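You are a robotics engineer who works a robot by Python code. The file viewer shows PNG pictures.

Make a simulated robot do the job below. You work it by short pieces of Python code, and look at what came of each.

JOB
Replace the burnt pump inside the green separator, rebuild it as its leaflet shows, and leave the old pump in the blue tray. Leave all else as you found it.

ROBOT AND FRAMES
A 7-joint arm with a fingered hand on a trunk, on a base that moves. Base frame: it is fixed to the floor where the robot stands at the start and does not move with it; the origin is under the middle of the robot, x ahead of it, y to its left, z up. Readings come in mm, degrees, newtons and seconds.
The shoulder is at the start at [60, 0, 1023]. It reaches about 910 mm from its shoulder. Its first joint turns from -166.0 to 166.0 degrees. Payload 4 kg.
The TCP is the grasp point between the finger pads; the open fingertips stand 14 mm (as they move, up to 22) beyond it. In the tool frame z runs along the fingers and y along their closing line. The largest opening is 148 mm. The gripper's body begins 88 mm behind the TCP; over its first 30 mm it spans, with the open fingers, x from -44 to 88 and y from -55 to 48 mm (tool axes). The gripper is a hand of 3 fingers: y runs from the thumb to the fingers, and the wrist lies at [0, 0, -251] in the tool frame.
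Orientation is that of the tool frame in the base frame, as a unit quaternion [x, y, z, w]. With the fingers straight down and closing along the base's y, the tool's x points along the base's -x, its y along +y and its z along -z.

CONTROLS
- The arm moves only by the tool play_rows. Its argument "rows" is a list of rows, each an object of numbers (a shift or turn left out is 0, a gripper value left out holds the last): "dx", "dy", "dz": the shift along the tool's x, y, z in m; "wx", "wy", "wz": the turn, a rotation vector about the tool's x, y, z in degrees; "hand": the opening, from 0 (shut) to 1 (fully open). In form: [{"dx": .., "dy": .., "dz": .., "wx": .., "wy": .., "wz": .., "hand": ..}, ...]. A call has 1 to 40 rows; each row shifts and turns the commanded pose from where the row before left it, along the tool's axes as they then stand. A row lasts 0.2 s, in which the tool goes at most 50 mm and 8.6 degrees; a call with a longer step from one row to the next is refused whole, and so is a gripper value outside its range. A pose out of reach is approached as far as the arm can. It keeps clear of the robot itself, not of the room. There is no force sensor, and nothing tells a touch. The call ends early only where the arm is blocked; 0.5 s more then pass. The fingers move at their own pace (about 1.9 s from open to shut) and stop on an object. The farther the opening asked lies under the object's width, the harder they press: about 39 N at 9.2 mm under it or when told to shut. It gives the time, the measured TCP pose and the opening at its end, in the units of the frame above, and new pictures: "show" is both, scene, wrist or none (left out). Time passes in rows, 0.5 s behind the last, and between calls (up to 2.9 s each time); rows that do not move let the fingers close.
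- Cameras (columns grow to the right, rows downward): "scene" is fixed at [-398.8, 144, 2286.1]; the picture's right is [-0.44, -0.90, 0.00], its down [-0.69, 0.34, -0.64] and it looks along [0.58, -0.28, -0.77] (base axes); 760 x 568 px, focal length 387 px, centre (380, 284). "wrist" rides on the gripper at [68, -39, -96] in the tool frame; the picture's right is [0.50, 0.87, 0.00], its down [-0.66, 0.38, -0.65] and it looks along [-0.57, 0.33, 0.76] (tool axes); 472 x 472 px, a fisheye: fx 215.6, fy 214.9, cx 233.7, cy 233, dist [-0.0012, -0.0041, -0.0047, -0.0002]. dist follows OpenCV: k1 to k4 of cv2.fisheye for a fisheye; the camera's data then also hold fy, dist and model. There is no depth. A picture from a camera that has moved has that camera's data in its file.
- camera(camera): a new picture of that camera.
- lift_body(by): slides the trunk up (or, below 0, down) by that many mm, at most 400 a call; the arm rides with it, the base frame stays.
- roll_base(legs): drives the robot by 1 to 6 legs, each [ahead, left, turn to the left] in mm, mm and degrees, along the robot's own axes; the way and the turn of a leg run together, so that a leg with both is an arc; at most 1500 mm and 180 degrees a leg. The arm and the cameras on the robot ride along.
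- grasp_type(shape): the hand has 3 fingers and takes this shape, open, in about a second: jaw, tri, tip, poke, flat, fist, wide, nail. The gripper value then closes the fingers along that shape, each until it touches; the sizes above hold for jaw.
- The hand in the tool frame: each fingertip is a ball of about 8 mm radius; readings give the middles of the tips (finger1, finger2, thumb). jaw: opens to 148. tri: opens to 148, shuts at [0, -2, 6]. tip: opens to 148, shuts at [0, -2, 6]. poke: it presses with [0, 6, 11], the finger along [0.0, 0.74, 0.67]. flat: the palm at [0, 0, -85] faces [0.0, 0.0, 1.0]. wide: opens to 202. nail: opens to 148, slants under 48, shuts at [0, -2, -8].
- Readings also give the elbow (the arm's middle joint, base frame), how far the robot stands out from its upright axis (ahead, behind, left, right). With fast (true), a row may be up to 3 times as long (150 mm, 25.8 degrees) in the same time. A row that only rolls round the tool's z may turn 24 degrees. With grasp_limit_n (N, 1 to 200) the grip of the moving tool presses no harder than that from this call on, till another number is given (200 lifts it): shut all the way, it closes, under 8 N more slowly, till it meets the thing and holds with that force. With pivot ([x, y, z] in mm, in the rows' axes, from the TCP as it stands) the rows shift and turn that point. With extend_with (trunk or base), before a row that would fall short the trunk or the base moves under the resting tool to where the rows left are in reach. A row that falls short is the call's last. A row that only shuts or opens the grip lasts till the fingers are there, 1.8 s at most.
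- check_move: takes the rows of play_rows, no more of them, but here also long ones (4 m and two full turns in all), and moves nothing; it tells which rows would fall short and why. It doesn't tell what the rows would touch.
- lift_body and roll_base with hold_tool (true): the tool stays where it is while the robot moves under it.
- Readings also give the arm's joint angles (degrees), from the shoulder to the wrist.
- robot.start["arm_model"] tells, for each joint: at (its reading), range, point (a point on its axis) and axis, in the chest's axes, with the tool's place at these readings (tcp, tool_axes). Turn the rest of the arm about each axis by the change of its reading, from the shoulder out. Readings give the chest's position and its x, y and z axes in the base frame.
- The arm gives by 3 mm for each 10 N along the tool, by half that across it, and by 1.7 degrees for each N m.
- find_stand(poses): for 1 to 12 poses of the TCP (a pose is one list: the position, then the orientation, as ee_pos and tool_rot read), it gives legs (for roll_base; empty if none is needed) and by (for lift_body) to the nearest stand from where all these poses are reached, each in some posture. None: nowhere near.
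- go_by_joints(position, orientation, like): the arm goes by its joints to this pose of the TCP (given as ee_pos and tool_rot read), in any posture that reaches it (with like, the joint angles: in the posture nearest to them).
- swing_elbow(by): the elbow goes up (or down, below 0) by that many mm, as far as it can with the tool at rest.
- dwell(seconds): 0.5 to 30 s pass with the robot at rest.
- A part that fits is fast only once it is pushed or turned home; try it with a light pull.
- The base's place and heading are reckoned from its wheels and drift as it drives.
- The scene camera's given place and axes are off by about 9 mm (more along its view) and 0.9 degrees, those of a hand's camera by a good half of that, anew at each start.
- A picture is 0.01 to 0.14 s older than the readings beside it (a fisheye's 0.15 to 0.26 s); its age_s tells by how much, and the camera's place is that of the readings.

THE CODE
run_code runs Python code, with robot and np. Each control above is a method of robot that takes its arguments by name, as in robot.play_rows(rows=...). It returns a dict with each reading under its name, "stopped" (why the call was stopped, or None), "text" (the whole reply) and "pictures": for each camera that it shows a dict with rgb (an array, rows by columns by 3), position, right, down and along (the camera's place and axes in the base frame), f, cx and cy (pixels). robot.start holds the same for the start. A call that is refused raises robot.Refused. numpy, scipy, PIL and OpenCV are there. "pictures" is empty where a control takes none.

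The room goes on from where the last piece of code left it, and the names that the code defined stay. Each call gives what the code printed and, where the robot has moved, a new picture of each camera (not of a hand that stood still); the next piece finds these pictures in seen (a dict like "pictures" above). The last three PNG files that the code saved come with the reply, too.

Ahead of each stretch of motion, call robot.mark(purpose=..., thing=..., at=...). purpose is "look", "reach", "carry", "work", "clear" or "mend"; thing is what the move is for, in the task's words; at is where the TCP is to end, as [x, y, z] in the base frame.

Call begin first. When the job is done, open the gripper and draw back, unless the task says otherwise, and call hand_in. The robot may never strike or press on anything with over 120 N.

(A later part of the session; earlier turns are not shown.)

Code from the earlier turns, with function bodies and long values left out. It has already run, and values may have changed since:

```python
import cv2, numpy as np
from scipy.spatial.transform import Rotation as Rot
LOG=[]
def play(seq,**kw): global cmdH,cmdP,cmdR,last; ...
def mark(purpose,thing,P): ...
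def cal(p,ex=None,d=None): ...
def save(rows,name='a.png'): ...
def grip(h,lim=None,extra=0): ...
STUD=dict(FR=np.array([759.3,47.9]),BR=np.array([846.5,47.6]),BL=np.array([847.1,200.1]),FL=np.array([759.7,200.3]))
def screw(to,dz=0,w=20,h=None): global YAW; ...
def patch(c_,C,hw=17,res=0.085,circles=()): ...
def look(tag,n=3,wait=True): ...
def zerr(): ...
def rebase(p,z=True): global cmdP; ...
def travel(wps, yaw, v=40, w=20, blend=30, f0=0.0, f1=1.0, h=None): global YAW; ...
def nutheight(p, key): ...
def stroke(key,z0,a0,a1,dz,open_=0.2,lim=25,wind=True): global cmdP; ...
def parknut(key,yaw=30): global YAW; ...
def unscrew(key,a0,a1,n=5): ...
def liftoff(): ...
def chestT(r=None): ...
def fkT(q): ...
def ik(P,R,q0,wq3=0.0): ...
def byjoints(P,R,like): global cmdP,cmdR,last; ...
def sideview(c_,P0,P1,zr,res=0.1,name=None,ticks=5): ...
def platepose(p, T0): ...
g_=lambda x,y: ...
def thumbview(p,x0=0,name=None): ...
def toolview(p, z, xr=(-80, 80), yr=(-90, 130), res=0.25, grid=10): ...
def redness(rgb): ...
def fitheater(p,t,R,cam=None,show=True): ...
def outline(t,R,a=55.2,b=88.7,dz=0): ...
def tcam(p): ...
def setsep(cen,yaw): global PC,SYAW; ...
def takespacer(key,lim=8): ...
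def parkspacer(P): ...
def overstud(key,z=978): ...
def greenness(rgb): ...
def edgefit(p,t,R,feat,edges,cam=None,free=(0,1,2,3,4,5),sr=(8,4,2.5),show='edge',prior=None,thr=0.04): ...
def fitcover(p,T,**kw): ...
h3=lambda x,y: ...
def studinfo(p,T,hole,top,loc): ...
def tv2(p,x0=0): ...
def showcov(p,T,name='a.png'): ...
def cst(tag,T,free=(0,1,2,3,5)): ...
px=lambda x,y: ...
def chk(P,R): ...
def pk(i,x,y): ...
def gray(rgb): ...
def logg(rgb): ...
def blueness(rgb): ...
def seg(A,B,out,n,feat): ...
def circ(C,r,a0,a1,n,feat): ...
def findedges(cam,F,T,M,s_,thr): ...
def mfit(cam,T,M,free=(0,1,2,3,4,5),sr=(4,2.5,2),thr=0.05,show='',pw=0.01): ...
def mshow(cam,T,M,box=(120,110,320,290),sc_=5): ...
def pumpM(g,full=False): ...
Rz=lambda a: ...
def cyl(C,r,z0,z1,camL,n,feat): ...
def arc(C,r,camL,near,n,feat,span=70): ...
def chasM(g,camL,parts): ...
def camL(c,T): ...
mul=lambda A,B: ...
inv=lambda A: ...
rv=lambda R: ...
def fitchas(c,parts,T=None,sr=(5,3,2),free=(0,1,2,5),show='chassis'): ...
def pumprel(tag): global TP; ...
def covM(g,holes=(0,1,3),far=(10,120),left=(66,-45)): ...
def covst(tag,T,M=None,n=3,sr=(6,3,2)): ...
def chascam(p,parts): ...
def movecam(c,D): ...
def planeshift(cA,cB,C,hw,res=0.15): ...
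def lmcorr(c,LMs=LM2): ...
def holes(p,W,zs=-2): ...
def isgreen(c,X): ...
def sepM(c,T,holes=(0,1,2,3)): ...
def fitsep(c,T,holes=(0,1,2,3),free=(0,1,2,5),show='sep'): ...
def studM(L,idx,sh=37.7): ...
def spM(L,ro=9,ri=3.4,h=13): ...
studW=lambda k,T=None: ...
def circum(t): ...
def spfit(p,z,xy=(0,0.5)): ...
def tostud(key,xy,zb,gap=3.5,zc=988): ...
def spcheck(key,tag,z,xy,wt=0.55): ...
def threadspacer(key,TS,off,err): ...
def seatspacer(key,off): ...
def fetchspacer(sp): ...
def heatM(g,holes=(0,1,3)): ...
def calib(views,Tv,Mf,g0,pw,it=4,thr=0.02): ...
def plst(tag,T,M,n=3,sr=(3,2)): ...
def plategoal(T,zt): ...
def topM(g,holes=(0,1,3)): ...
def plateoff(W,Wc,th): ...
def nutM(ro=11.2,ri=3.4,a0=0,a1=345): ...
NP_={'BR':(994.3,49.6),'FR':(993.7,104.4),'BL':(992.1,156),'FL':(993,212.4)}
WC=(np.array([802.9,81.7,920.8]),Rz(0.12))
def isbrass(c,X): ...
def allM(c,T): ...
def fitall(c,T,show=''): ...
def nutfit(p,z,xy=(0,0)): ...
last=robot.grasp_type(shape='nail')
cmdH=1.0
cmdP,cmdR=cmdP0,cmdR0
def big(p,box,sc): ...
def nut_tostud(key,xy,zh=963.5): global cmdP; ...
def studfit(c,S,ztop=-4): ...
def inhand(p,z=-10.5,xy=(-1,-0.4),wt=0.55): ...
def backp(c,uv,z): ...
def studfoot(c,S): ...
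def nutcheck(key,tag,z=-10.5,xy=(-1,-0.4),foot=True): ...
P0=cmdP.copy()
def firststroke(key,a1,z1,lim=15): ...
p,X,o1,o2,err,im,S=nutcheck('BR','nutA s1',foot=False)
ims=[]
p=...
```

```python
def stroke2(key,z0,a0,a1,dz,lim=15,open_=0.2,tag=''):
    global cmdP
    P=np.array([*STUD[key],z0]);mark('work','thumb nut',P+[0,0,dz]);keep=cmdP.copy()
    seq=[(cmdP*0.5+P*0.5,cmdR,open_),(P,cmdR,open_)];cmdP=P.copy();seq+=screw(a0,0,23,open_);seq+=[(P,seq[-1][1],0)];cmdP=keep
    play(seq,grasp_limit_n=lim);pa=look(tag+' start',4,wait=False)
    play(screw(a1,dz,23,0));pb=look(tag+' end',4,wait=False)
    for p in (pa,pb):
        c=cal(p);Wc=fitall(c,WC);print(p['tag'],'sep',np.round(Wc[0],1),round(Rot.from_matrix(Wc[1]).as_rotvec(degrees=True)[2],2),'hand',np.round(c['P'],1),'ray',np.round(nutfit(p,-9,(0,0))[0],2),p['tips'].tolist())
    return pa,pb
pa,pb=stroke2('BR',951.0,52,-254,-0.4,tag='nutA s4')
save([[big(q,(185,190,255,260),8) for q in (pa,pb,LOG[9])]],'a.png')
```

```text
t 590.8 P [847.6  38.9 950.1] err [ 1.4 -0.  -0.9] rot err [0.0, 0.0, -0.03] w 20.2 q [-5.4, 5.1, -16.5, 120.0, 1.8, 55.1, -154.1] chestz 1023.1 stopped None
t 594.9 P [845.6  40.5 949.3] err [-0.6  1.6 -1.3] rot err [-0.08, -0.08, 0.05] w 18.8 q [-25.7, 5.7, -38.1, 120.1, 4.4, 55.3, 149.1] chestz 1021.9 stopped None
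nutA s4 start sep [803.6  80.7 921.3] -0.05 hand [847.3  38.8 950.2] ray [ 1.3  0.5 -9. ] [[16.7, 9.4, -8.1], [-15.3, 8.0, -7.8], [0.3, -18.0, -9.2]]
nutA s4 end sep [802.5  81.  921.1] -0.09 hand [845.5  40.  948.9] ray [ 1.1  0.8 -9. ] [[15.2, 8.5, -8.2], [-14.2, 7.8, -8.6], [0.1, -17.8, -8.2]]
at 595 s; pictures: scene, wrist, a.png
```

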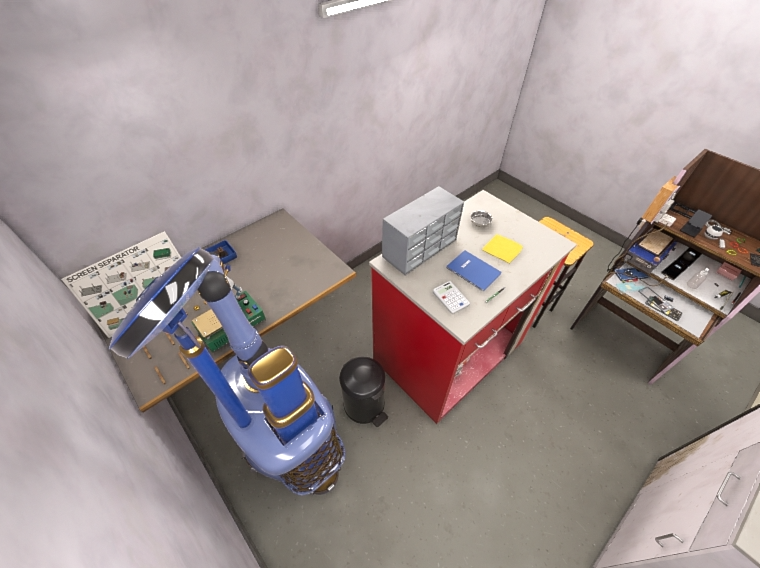

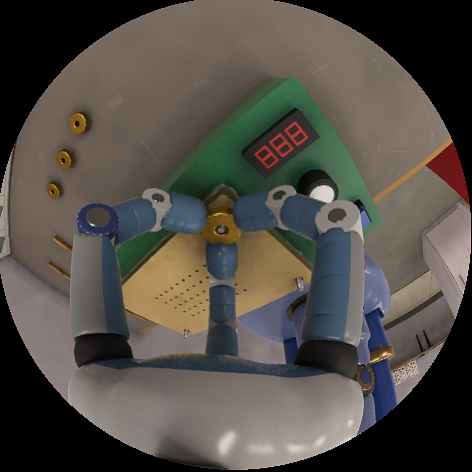

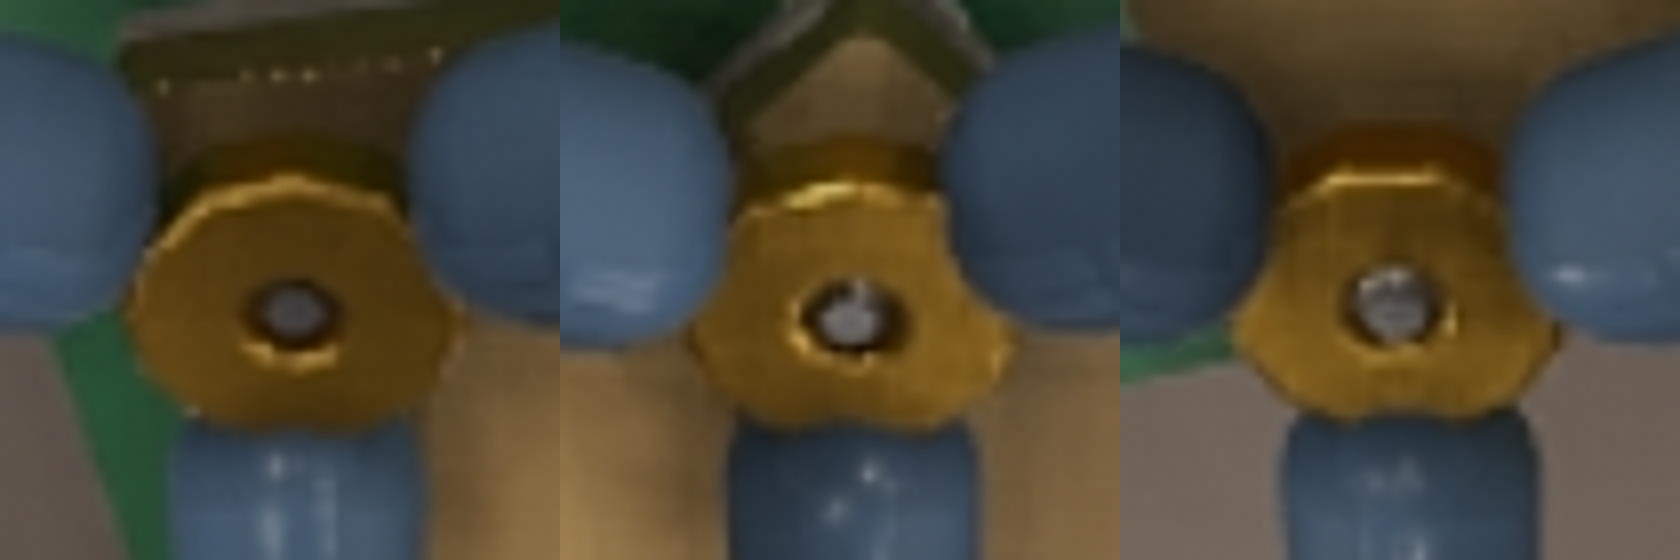

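```python
def regrip(key,z0,a0,lim,open_=0.2):
    global cmdP
    P=np.array([*STUD[key],z0]);mark('work','thumb nut',P);keep=cmdP.copy()
    seq=[(cmdP*0.5+P*0.5,cmdR,open_),(P,cmdR,open_)];cmdP=P.copy();seq+=screw(a0,0,23,open_);seq+=[(P,seq[-1][1],0)];cmdP=keep
    play(seq,grasp_limit_n=lim)
def rep(tag):
    p=look(tag,4,wait=False);c=cal(p);Wc=fitall(c,WC);yw=Rot.from_matrix(Wc[1]).as_rotvec(degrees=True)[2]
    print('  ',p['tag'],'sep',np.round(Wc[0],1),round(yw,2),'n',int(mfit.last[2].sum()),'hand',np.round(c['P'],1),'ray',np.round(nutfit(p,-9,(0,0))[0],2),p['tips'].tolist())
    return p,yw
regrip('BR',950.8,52,20);ps=[rep('nutA s5 0')[0]]
for a in (-8,-68,-128):
    play(screw(a,0,20,0));p,yw=rep('nutA s5 %d'%a);ps.append(p)
    if abs(yw)>1.5: break
save([[big(q,(185,190,255,260),7) for q in ps]],'a.png')
```

```text
t 600.7 P [845.4  38.3 950.1] err [-0.8 -0.6 -0.7] rot err [-0.11, -0.04, -0.13] w 19.8 q [-3.3, 4.8, -14.4, 119.9, 1.3, 55.4, -153.9] chestz 1022.0 stopped None
   nutA s5 0 sep [803.4  80.9 921. ] -0.03 n 116 hand [845.8  38.1 949.9] ray [ 0.6  0.1 -9. ] [[14.9, 9.0, -9.8], [-15.3, 8.3, -9.4], [-0.4, -17.2, -9.0]]
t 601.9 P [845.1  38.8 950.1] err [-1.1 -0.1 -0.7] rot err [-0.14, -0.09, -0.13] w 19.2 q [-5.7, 4.8, -16.8, 120.0, 1.4, 55.3, -93.7] chestz 1021.9 stopped None
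   nutA s5 -8 sep [807.7  85.2 921.6] -5.27 n 173 hand [845.5  38.4 950.4] ray [-0.   0.2 -9. ] [[14.9, 9.0, -9.8], [-15.3, 8.3, -9.4], [-0.4, -17.2, -9.0]]
at 602 s; pictures: scene, wrist, a.png
```

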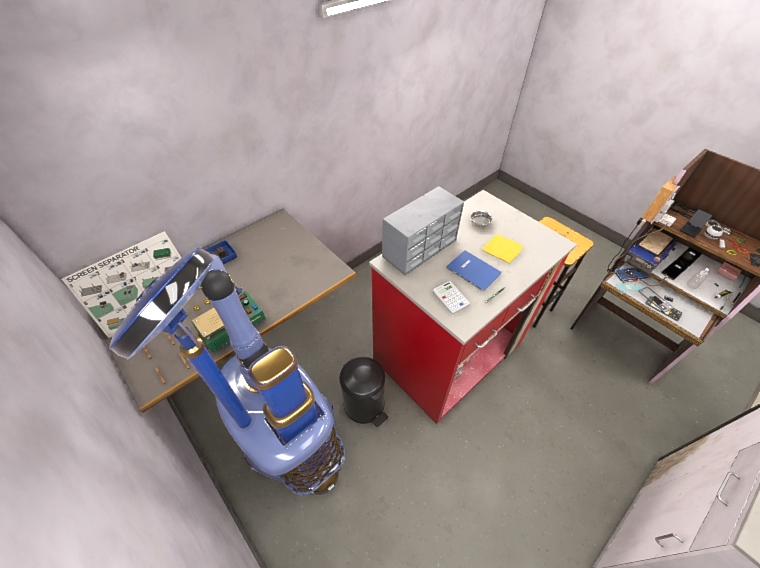

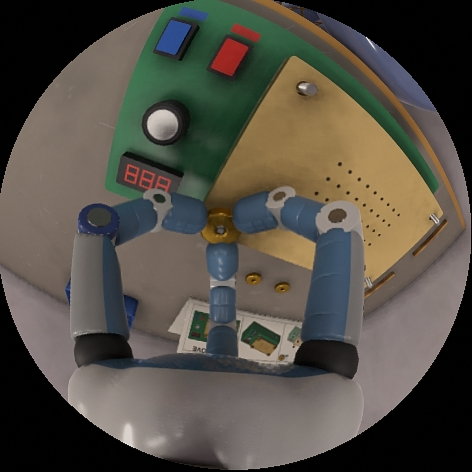

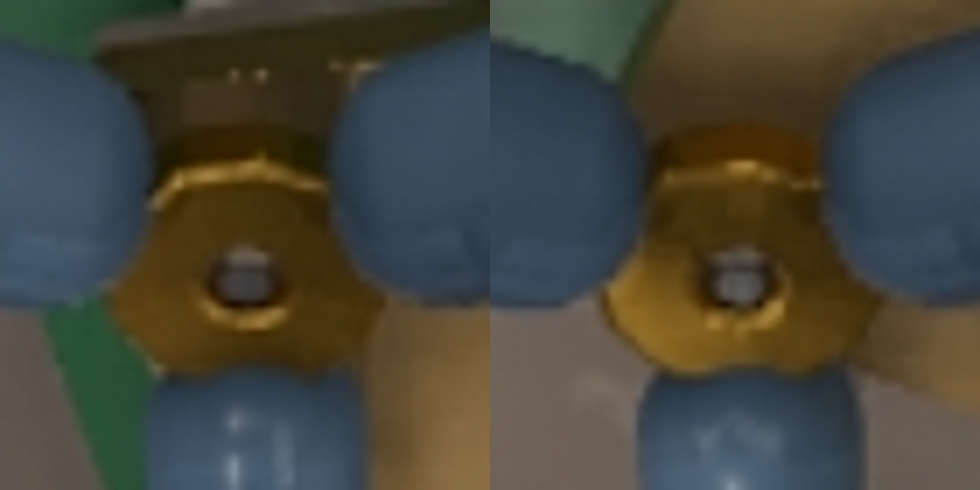

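```python
p=look('nutA s5 chk',4);c=cal(p);Wc=fitall(c,WC,'a');Wc=fitall(c,Wc,'b')
print(studW('BR',Wc),c['P'])
save([[mshow(c,Wc,allM(c,Wc),(0,0,472,472),2)]],'b.png')
save([[big(q,(185,190,255,260),8) for q in (ps[0],p,LOG[9])]],'a.png')
```

```text
a 168 / 180 [803.56, 81.25, 921.87] [0.0, 0.0, 0.16] med 0.16
b 168 / 180 [803.56, 81.25, 921.87] [0.0, 0.0, 0.16] med 0.16
[846.7  39.1 959.1] [845.4  38.5 950.4]
at 602 s; pictures: scene, wrist, b.png, a.png
```

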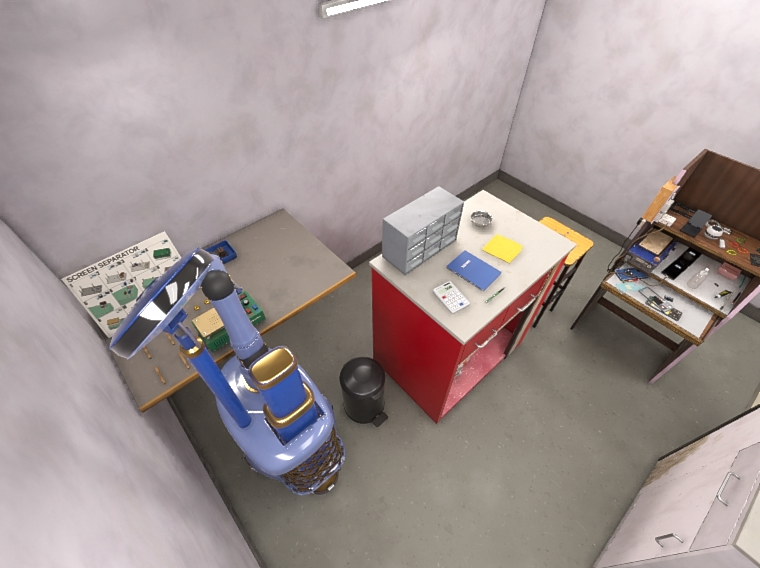

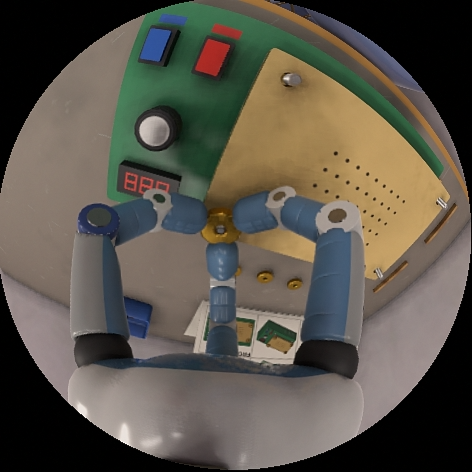

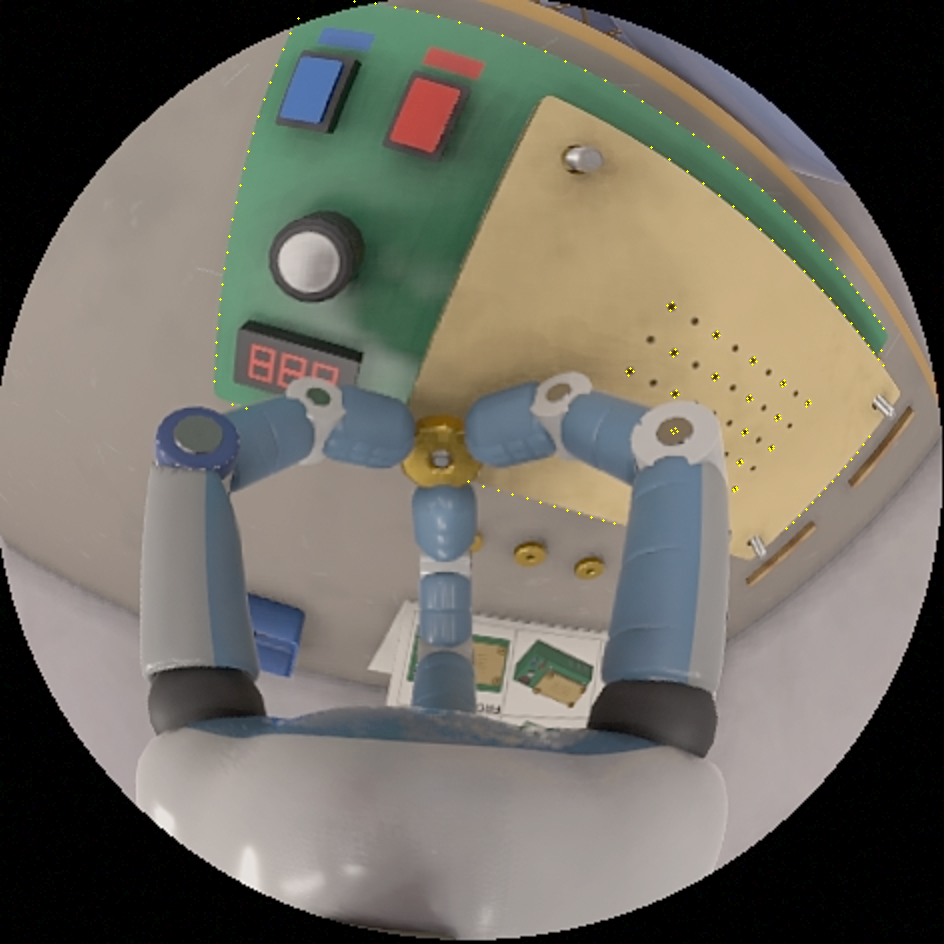

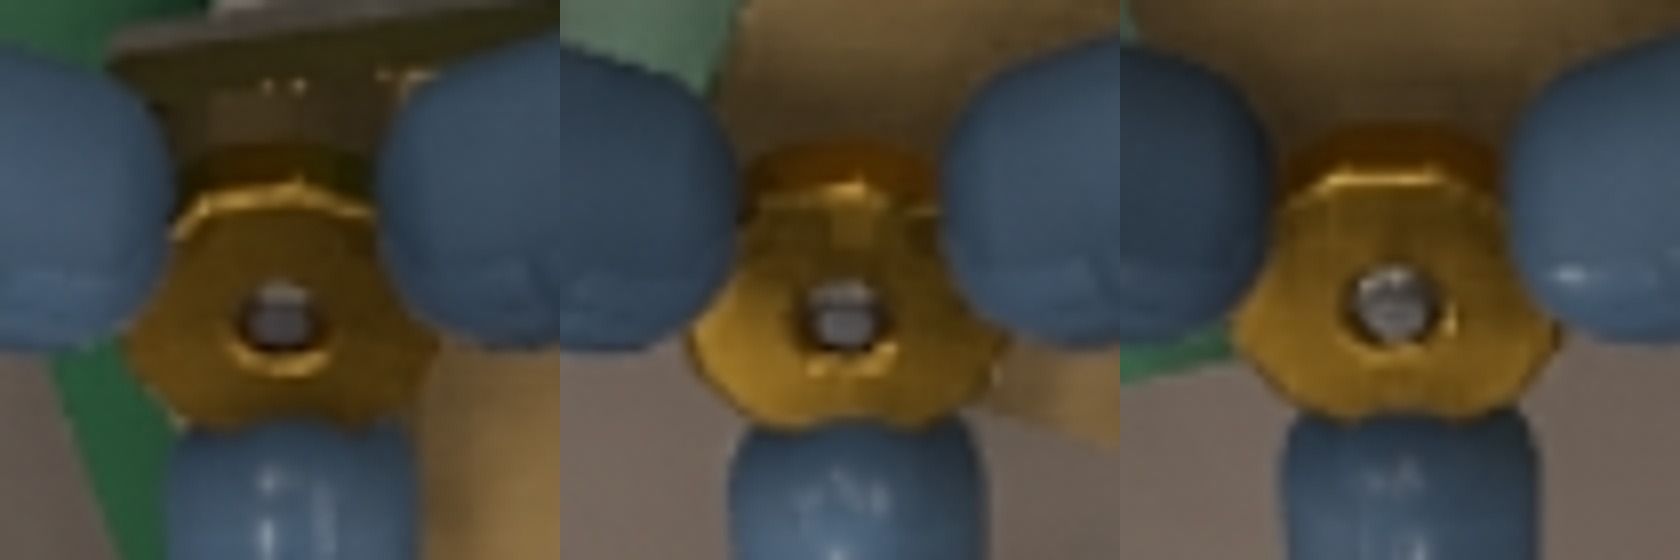

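```python
def rep(tag):
    p=look(tag,4);c=cal(p);Wc=fitall(c,WC);yw=Rot.from_matrix(Wc[1]).as_rotvec(degrees=True)[2]
    print('  ',p['tag'],'sep',np.round(Wc[0],1),round(yw,2),'n',int(mfit.last[2].sum()),'hand',np.round(c['P'],1),'ray',np.round(nutfit(p,-9,(0,0))[0],2),p['tips'].tolist())
    return p,yw
ps=[p]
for a in (-83,-158):
    play(screw(a,0,20,0));p,yw=rep('nutA s5 %d'%a);ps.append(p)
    if abs(yw)>1.5: break
save([[big(q,(185,190,255,260),8) for q in ps]],'a.png')
```

```text
t 603.7 P [846.9  39.5 950.7] err [ 0.7  0.6 -0.1] rot err [-0.14, 0.34, -0.11] w 19.1 q [-8.7, 5.2, -20.0, 119.7, 1.9, 55.7, -19.2] chestz 1021.9 stopped None
   nutA s5 -83 sep [805.   80.9 921.4] 0.12 n 164 hand [846.5  39.2 950.6] ray [-0.1  0.1 -9. ] [[14.9, 9.0, -9.8], [-15.1, 7.8, -8.5], [-0.4, -17.2, -9.0]]
t 605.5 P [847.1  38.3 950. ] err [ 0.9 -0.6 -0.8] rot err [-0.01, 0.11, 0.0] w 19.1 q [-11.9, 5.3, -23.5, 119.8, 2.5, 55.5, 55.0] chestz 1021.6 stopped None
   nutA s5 -158 sep [804.5  80.3 921.8] 0.16 n 153 hand [847.6  38.8 950.6] ray [ 0.1  0.4 -9. ] [[14.9, 9.0, -9.8], [-15.1, 7.8, -8.5], [-0.4, -17.2, -9.0]]
at 606 s; pictures: scene, wrist, a.png
```

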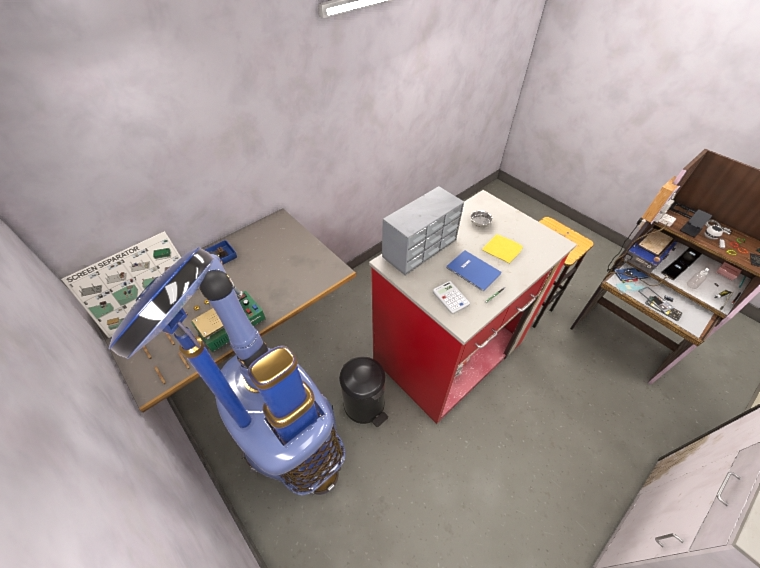

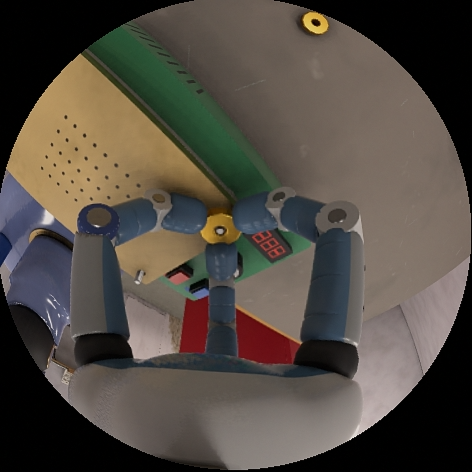

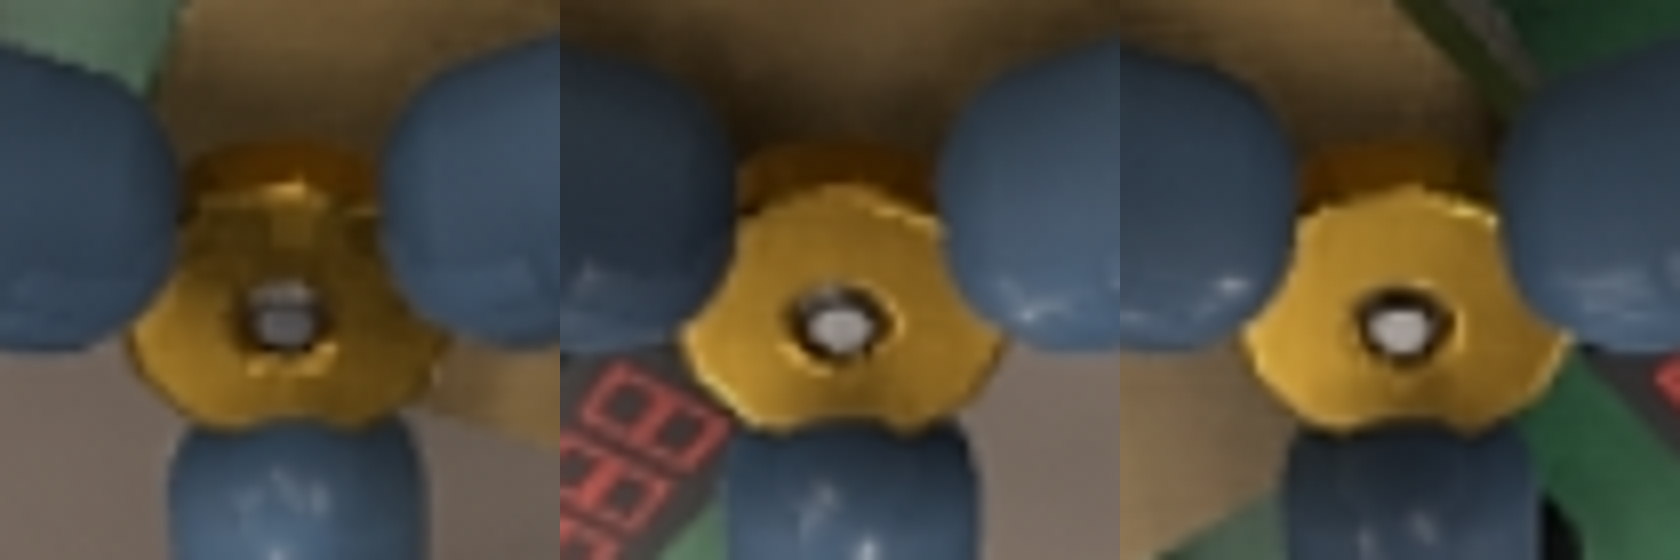

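```python
ps=[p]
for a in (-203,-254):
    play(screw(a,0,20,0));p,yw=rep('nutA s5 %d'%a);ps.append(p)
    if abs(yw)>1.5: break
save([[big(q,(185,190,255,260),8) for q in ps]],'a.png')
```

```text
t 607.1 P [846.7  39.8 950.8] err [ 0.5  0.9 -0. ] rot err [0.07, -0.15, -0.04] w 19.4 q [-14.0, 5.2, -25.8, 120.0, 2.8, 55.2, 99.6] chestz 1021.5 stopped None
   nutA s5 -203 sep [802.3  81.7 921.3] -0.0 n 143 hand [846.1  39.1 950.5] ray [ 0.8  0.1 -9. ] [[14.9, 9.0, -9.8], [-15.1, 7.8, -8.5], [-0.4, -17.2, -9.0]]
t 608.9 P [845.3  38.1 949.9] err [-0.9 -0.8 -0.9] rot err [0.16, -0.16, 0.25] w 18.9 q [-16.4, 5.2, -28.3, 120.1, 3.1, 55.2, 150.1] chestz 1021.6 stopped None
   nutA s5 -254 sep [803.5  80.5 921.5] -0.31 n 120 hand [846.  38. 950.] ray [ 0.9 -0.1 -9. ] [[15.9, 7.5, -9.1], [-15.1, 9.7, -9.0], [-0.4, -17.2, -9.0]]
at 609 s; pictures: scene, wrist, a.png
```

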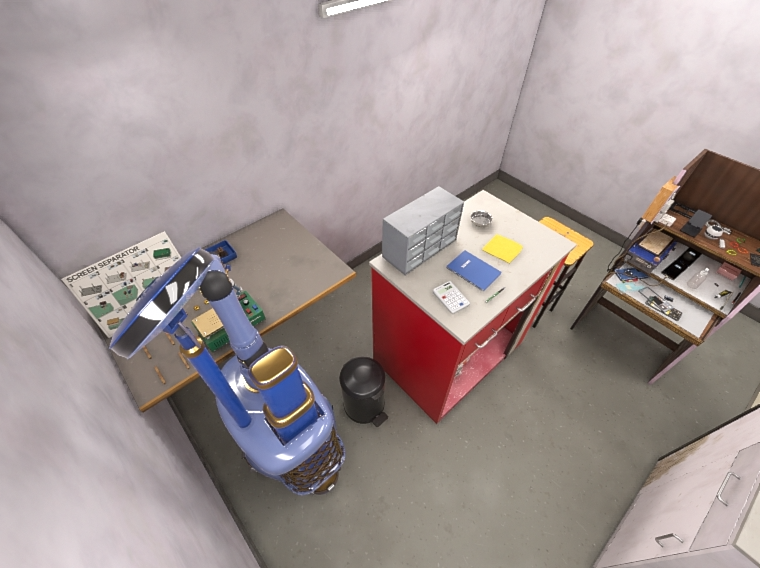

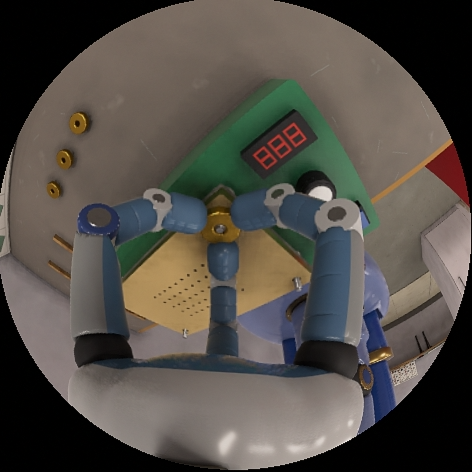

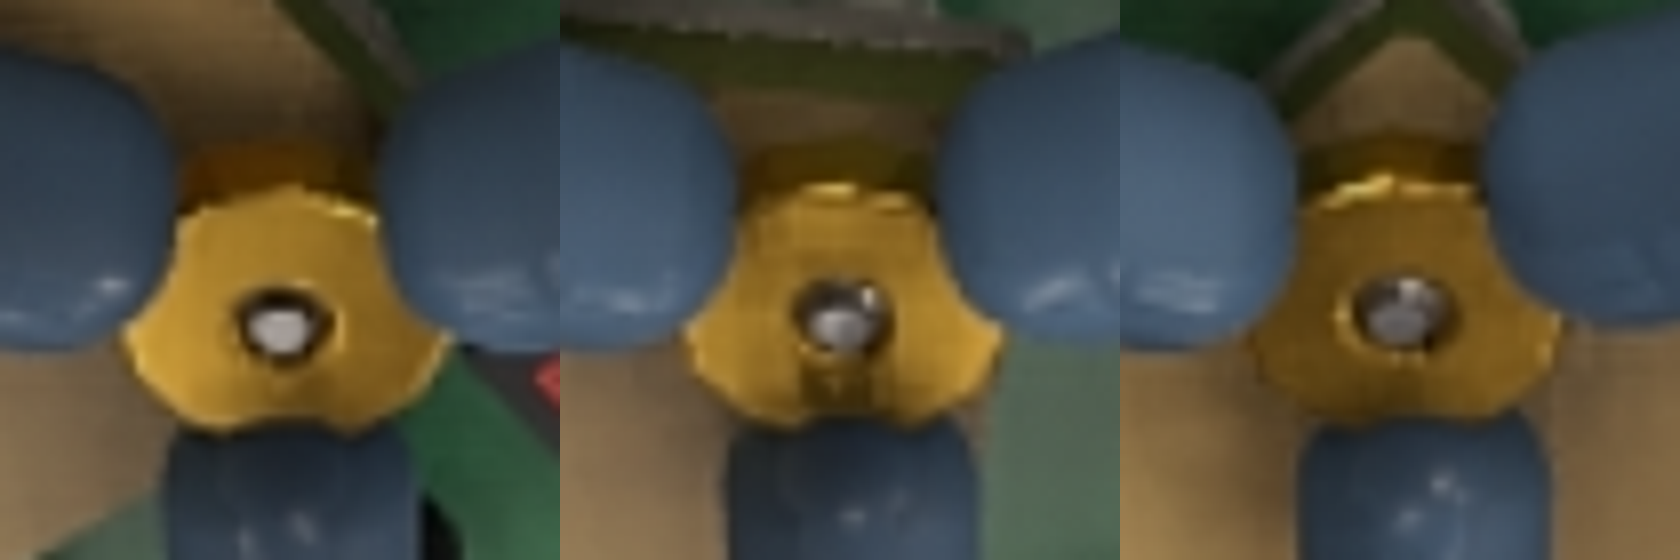

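```python
ps=[p]
play([(cmdP,cmdR,0)]+screw(-266,0,12,0),grasp_limit_n=28);p,yw=rep('nutA nip');ps.append(p)
save([[big(q,(185,190,255,260),8) for q in ps],[patch(cal(q),np.array([*(cal(q)['P']+cal(q)['R']@nutfit(q,-9,(0,0))[0])]),hw=17,res=34/560) for q in ps]],'a.png')
```

```text
t 610.4 P [845.5  37.9 949.8] err [-0.7 -1.  -1. ] rot err [0.14, -0.18, 0.5] w 18.8 q [-17.0, 5.2, -29.0, 120.1, 3.2, 55.2, 161.7] chestz 1021.6 stopped None
   nutA nip sep [802.7  80.7 921.8] 0.08 n 116 hand [845.2  38.3 950.1] ray [ 0.8  0.  -9. ] [[15.9, 7.5, -9.1], [-15.1, 9.7, -9.0], [-0.4, -17.2, -9.0]]
at 611 s; pictures: scene, wrist, a.png
```

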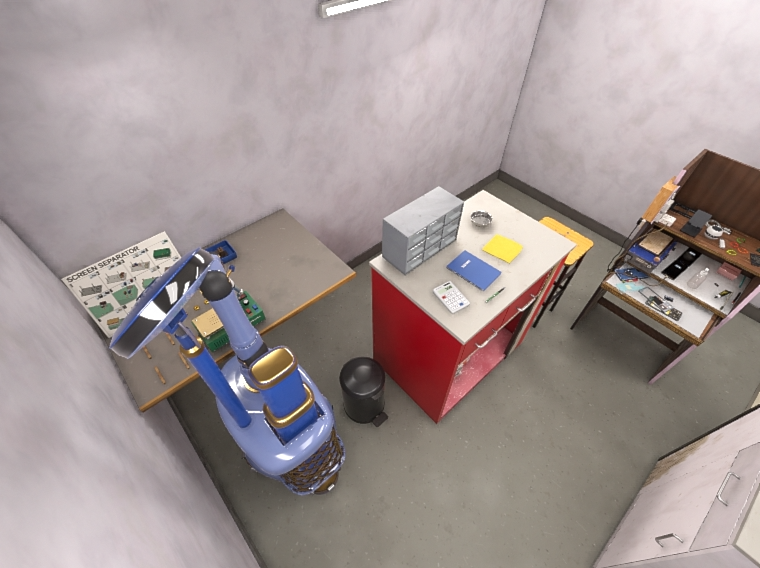

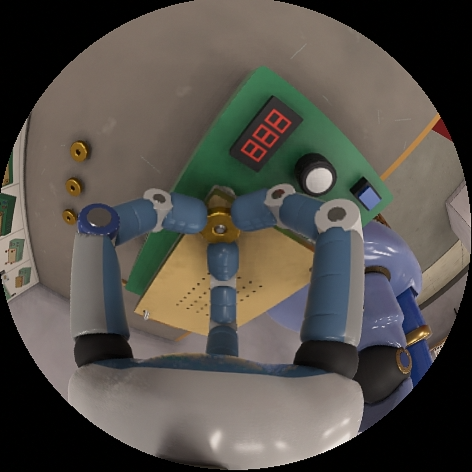

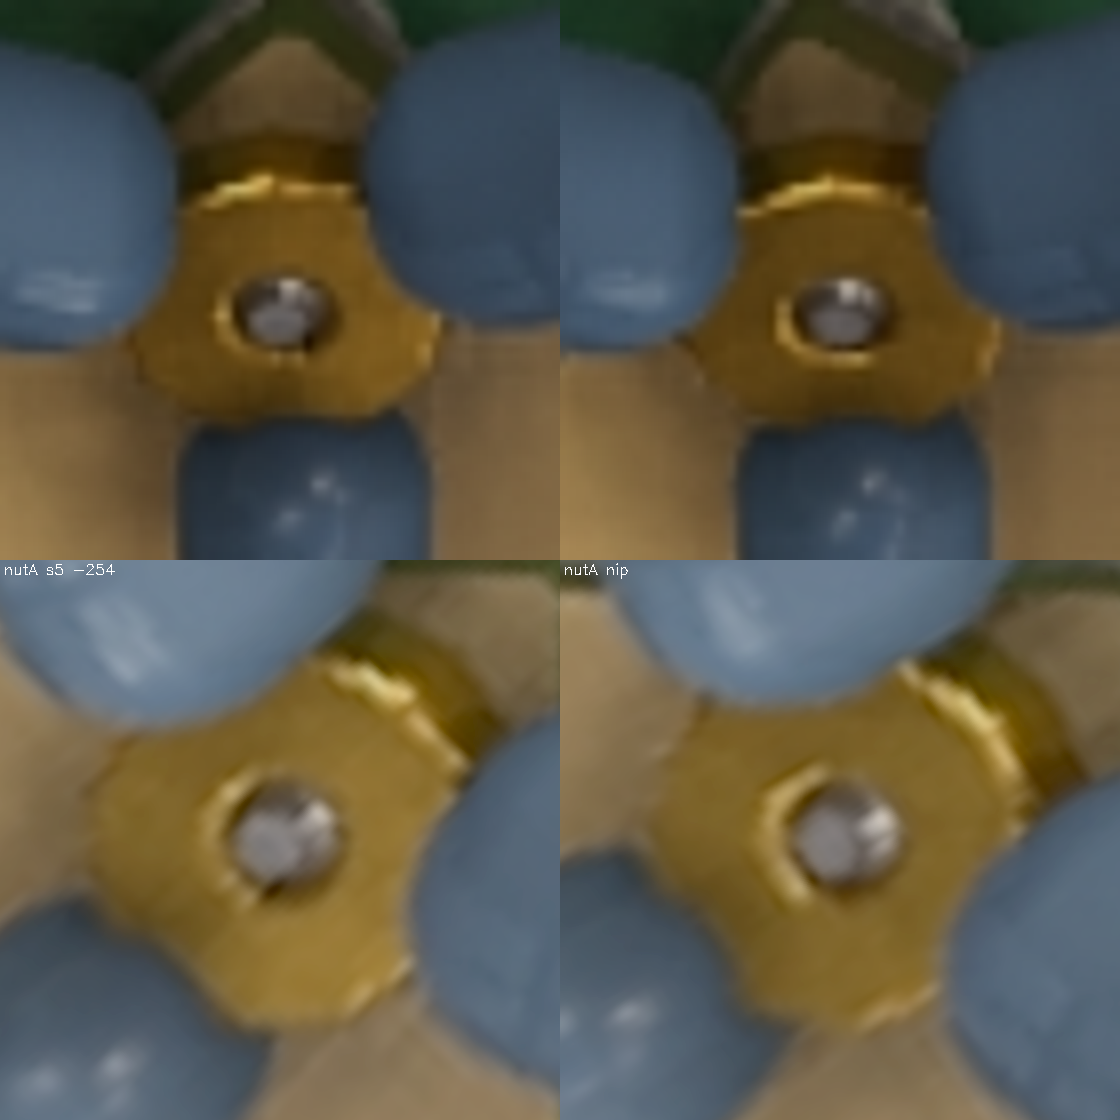

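```python
regrip('BR',950.6,-161,28);ps=[rep('nutA s6 0')[0]]
play(screw(-206,0,15,0));ps.append(rep('nutA s6 45')[0])
def nutC(q): c=cal(q);return c['P']+c['R']@nutfit(q,-9,(0,0))[0]
save([[big(q,(185,190,255,260),8) for q in ps],[patch(cal(q),nutC(q),hw=17,res=34/560) for q in ps]],'a.png')
save([[big(LOG[i],(185,190,255,260),6) for i in (12,13,14,15)]],'b.png')
```

```text
t 614.7 P [846.8  39.8 951. ] err [0.6 0.9 0.4] rot err [-0.23, -0.01, -0.04] w 20.0 q [-10.1, 5.0, -21.5, 119.9, 2.1, 55.4, 58.4] chestz 1021.6 stopped None
   nutA s6 0 sep [803.8  80.8 921.8] 0.11 n 142 hand [846.1  38.9 951.4] ray [ 1.5 -0.2 -9. ] [[15.1, 9.7, -9.1], [-15.1, 9.7, -9.0], [0.3, -18.4, -9.2]]
t 616.5 P [846.2  39.6 951.2] err [-0.   0.7  0.6] rot err [-0.07, 0.15, 0.09] w 19.1 q [-12.1, 5.1, -23.7, 119.7, 2.4, 55.7, 103.1] chestz 1022.0 stopped None
   nutA s6 45 sep [802.8  82.5 919.5] -0.01 n 137 hand [846.1  38.7 950.7] ray [ 2.3 -0.5 -9. ] [[17.3, 4.4, -8.5], [-12.6, 11.6, -8.8], [0.0, -17.0, -8.3]]
at 617 s; pictures: scene, wrist, a.png, b.png
```

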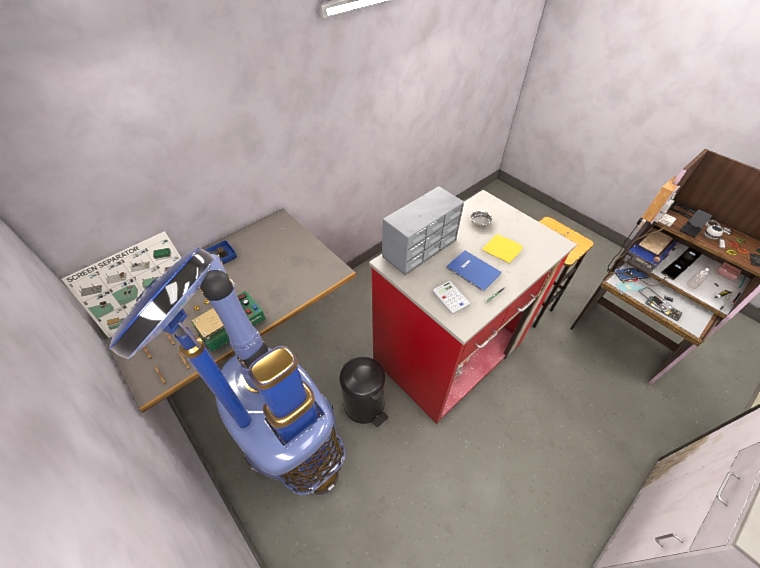

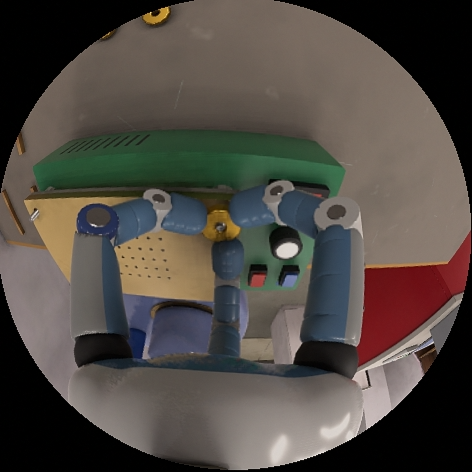

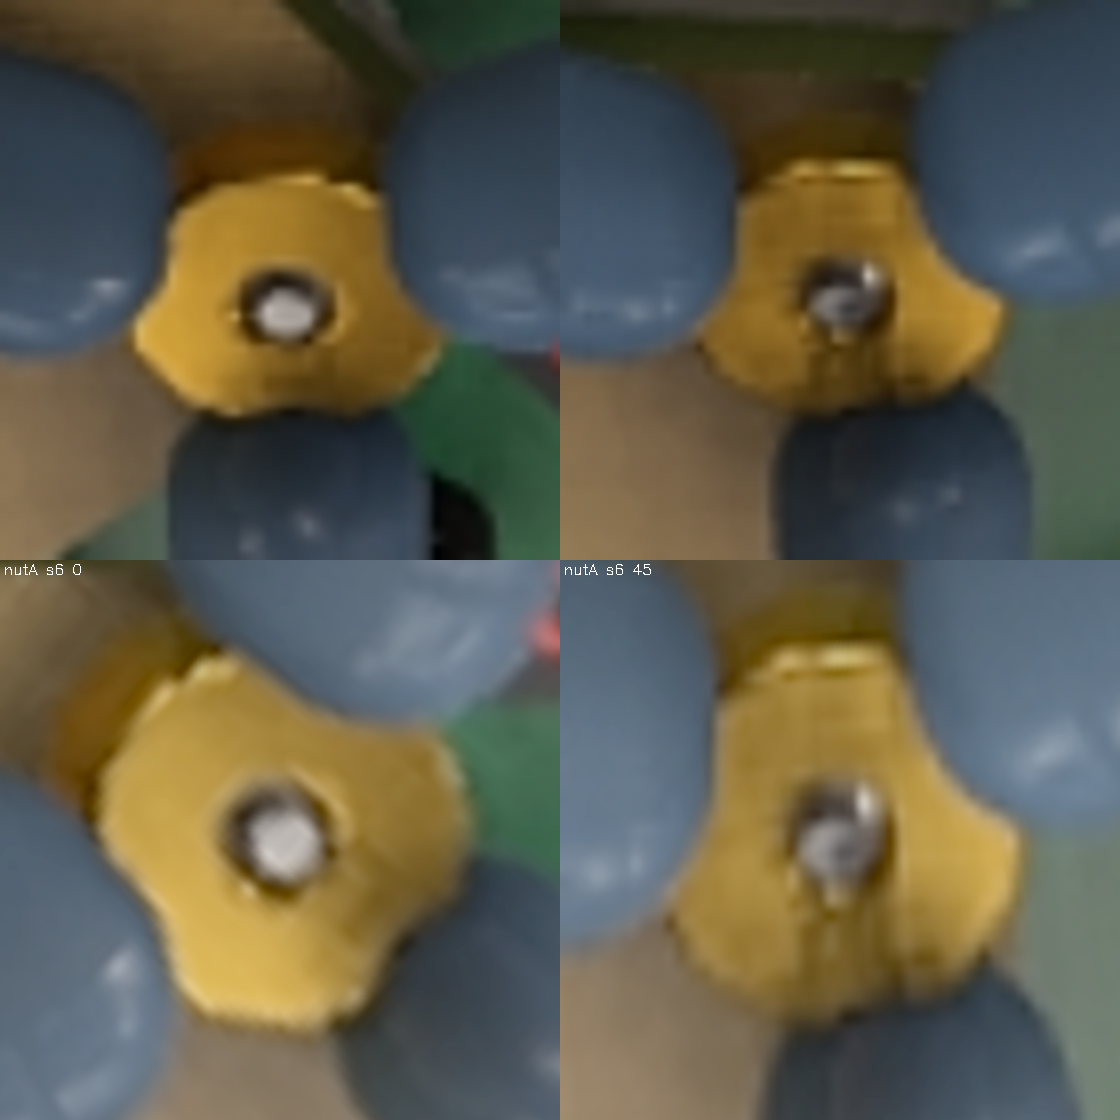

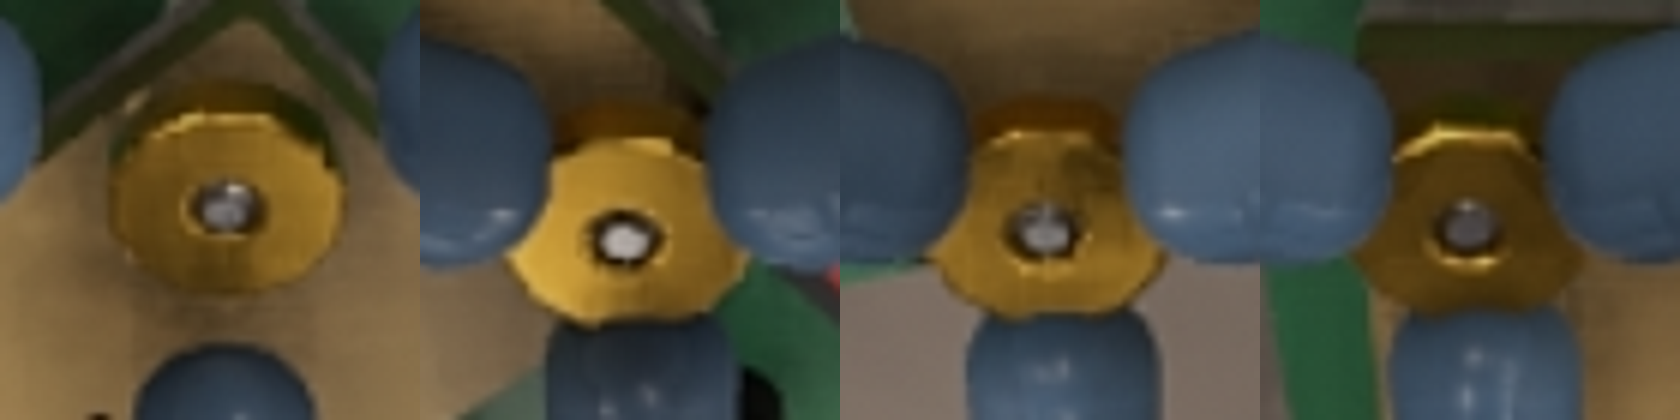

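```python
for tag in ('nut1 hover b','nutA grip','nutA s1'):
    q=[l for l in LOG if l['tag']==tag][-1];c=cal(q)
    for k in ('BR','FR','BL','FL'):
        if k=='BR' and tag!='nut1 hover b': continue
        for z in (859,861):
            T=mfit(c,(np.array([*NP_[k],z]),np.eye(3)),circ((0,0,0),3.5,0,340,18,'nred'),free=(0,1),sr=(4,2.5,2),thr=0.02)
            print(tag,k,np.round(T[0],1),int(mfit.last[2].sum()),end=' | ')
        print()
```

```text
nut1 hover b BR [995.   51.3 859. ] 18 | nut1 hover b BR [994.2  49.9 861. ] 18 | 
nut1 hover b FR [994.1 105.8 859. ] 18 | nut1 hover b FR [993.5 103.5 861. ] 18 | 
nut1 hover b BL [992.5 156.4 859. ] 18 | nut1 hover b BL [991.8 152.9 861. ] 18 | 
nut1 hover b FL [993.4 212.  859. ] 17 | nut1 hover b FL [992.5 207.5 861. ] 17 | 
nutA grip FR [994.8 107.4 859. ] 18 | nutA grip FR [993.9 104.7 861. ] 18 | 
nutA grip BL [992.8 158.6 859. ] 18 | nutA grip BL [991.7 154.9 861. ] 18 | 
nutA grip FL [993.6 211.3 859. ] 11 | nutA grip FL [992.2 206.4 861. ] 7 | 
nutA s1 FR [993.5 104.7 859. ] 17 | nutA s1 FR [992.6 103.4 861. ] 17 | 
nutA s1 BL [992. 156. 859.] 18 | nutA s1 BL [991.  154.2 861. ] 18 | 
nutA s1 FL [993.5 212.  859. ] 18 | nutA s1 FL [992.5 209.6 861. ] 18 |
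at 617 s; pictures: none, as the robot has not moved
```

```python
NP_.update(FR=(994.0,105.3),BL=(992.3,156.3),FL=(993.4,212.0))
def fetchnut(sp,tag):
    global cmdP,cmdH
    mark('clear','thumb nut',(cmdP[0],cmdP[1],980))
    play([(cmdP,cmdR,0.27)],grasp_limit_n=12)
    G=np.array([*sp,851.0]);mark('reach','thumb nut',G);keep=cmdP.copy()
    seq=[(cmdP+[0,0,8],cmdR,0.27)];cmdP=seq[-1][0].copy();a_=cmdP.copy();dirn=np.array(sp)-a_[:2];s_=(925-a_[0])/dirn[0]
    seq+=travel([(*a_[:2],984),(*(a_[:2]+dirn*s_),984),(*sp,905),(*sp,872)],30,v=36,w=20,blend=14,f1=0.85,h=0.27)
    seq+=[(np.array([*sp,z]),seq[-1][1],0.27) for z in (863.,855.,851.)];cmdP=keep
    play(seq,fast=True)
    grip(0,12);p=look(tag,3);X=inhand(p);print('inhand',np.round(X,2),circum(last['fingertips']),cal(p)['P'])
    assert 15<np.hypot(*np.array(last['fingertips'])[:,:2].T).mean()<20
    return p,X
p,X=fetchnut(NP_['FR'],'nutB grip')
save([[big(p,(185,190,255,260),8)]],'a.png')
```

```text
t 618.4 P [847.   39.4 950.5] err [ 0.8  0.5 -0.1] rot err [-0.11, 0.04, -0.14] w 39.7 q [-12.1, 5.2, -23.7, 119.8, 2.4, 55.5, 103.2] chestz 1022.0 stopped None
t 622.4 P [995.3 105.  852.1] err [ 1.3 -0.3  1.1] rot err [0.0, 0.0, -0.16] w 39.4 q [2.6, 34.2, 4.0, 95.2, -2.9, 50.7, -117.5] chestz 1021.7 stopped None
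t 624.0 P [995.3 105.  851.9] err [ 1.3 -0.3  0.9] rot err [0.0, 0.0, -0.16] w 21.7 q [2.6, 34.2, 4.0, 95.2, -2.9, 50.6, -117.5] chestz 1021.7 stopped None
tips [[14.8, 8.2, -9.0], [-13.6, 7.1, -10.2], [0.4, -17.9, -8.8]] r [16.9 15.3 17.9] mid [ 0.5 -0.9 -9.3]
inhand [ 1.2 -0.2 -9.6] [ 0.2 -0.8] [994.4 104.6 851.6]
at 625 s; pictures: scene, wrist, a.png
```

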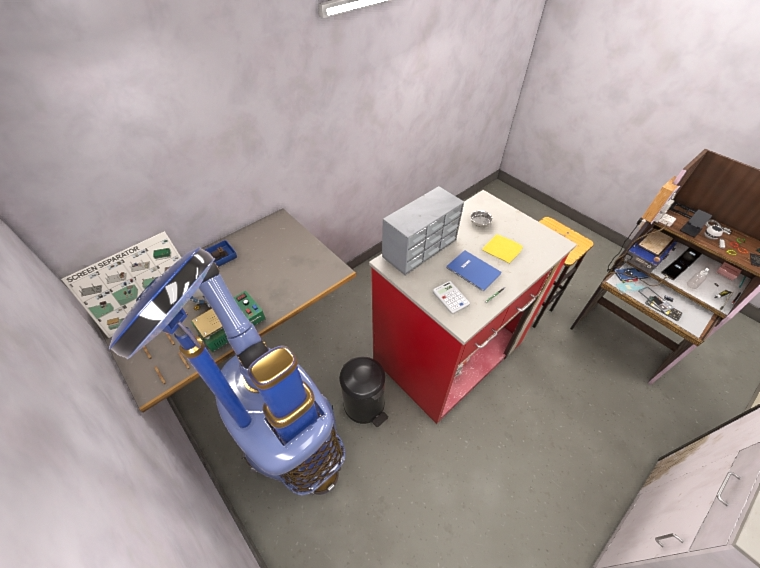

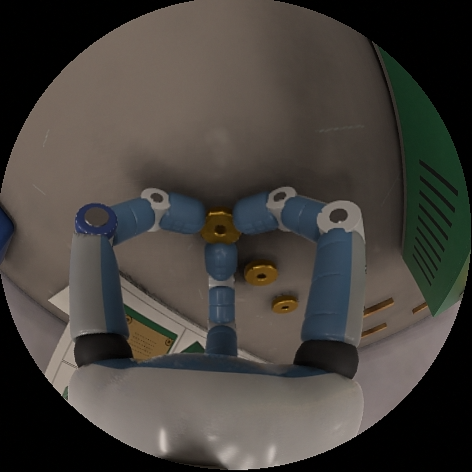

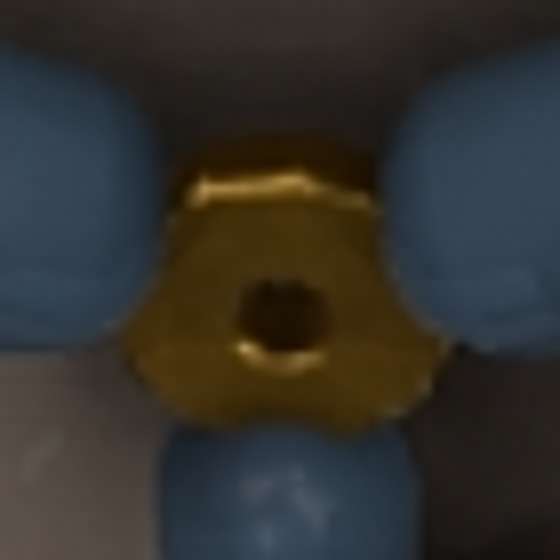

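```python
nut_tostud('FL',(0.5,-0.4),zh=963.0)
p,X,o1,o2,err,im,S=nutcheck('FL','nutB hover',z=-9,xy=(0.5,-0.3));print(last['fingertips'],circum(last['fingertips']));save([[im]],'a.png')
```

```text
t 628.3 P [757.9 192.7 959.6] err [-0.2  0.4 -3.4] rot err [-0.16, 0.04, -0.14] w 21.0 q [1.5, -9.7, 19.0, 132.9, 3.5, 56.4, -152.7] chestz 1021.7 stopped None
nutB hover inhand [ 1.3  0.1 -9. ] ray [ 1.3  0.1 -9. ] S [758.3 194.3 957.2] foot [-1.  -6.2  0. ] OFFm [-0.7 -2.9  1.1] OFFf [0.4 3.3 1.1] err [-0.2  0.3 -3.7]
[[15.3, 8.1, -8.6], [-13.9, 7.7, -9.1], [0.4, -17.9, -8.8]] [ 0.8 -0.9]
at 629 s; pictures: scene, wrist, a.png
```

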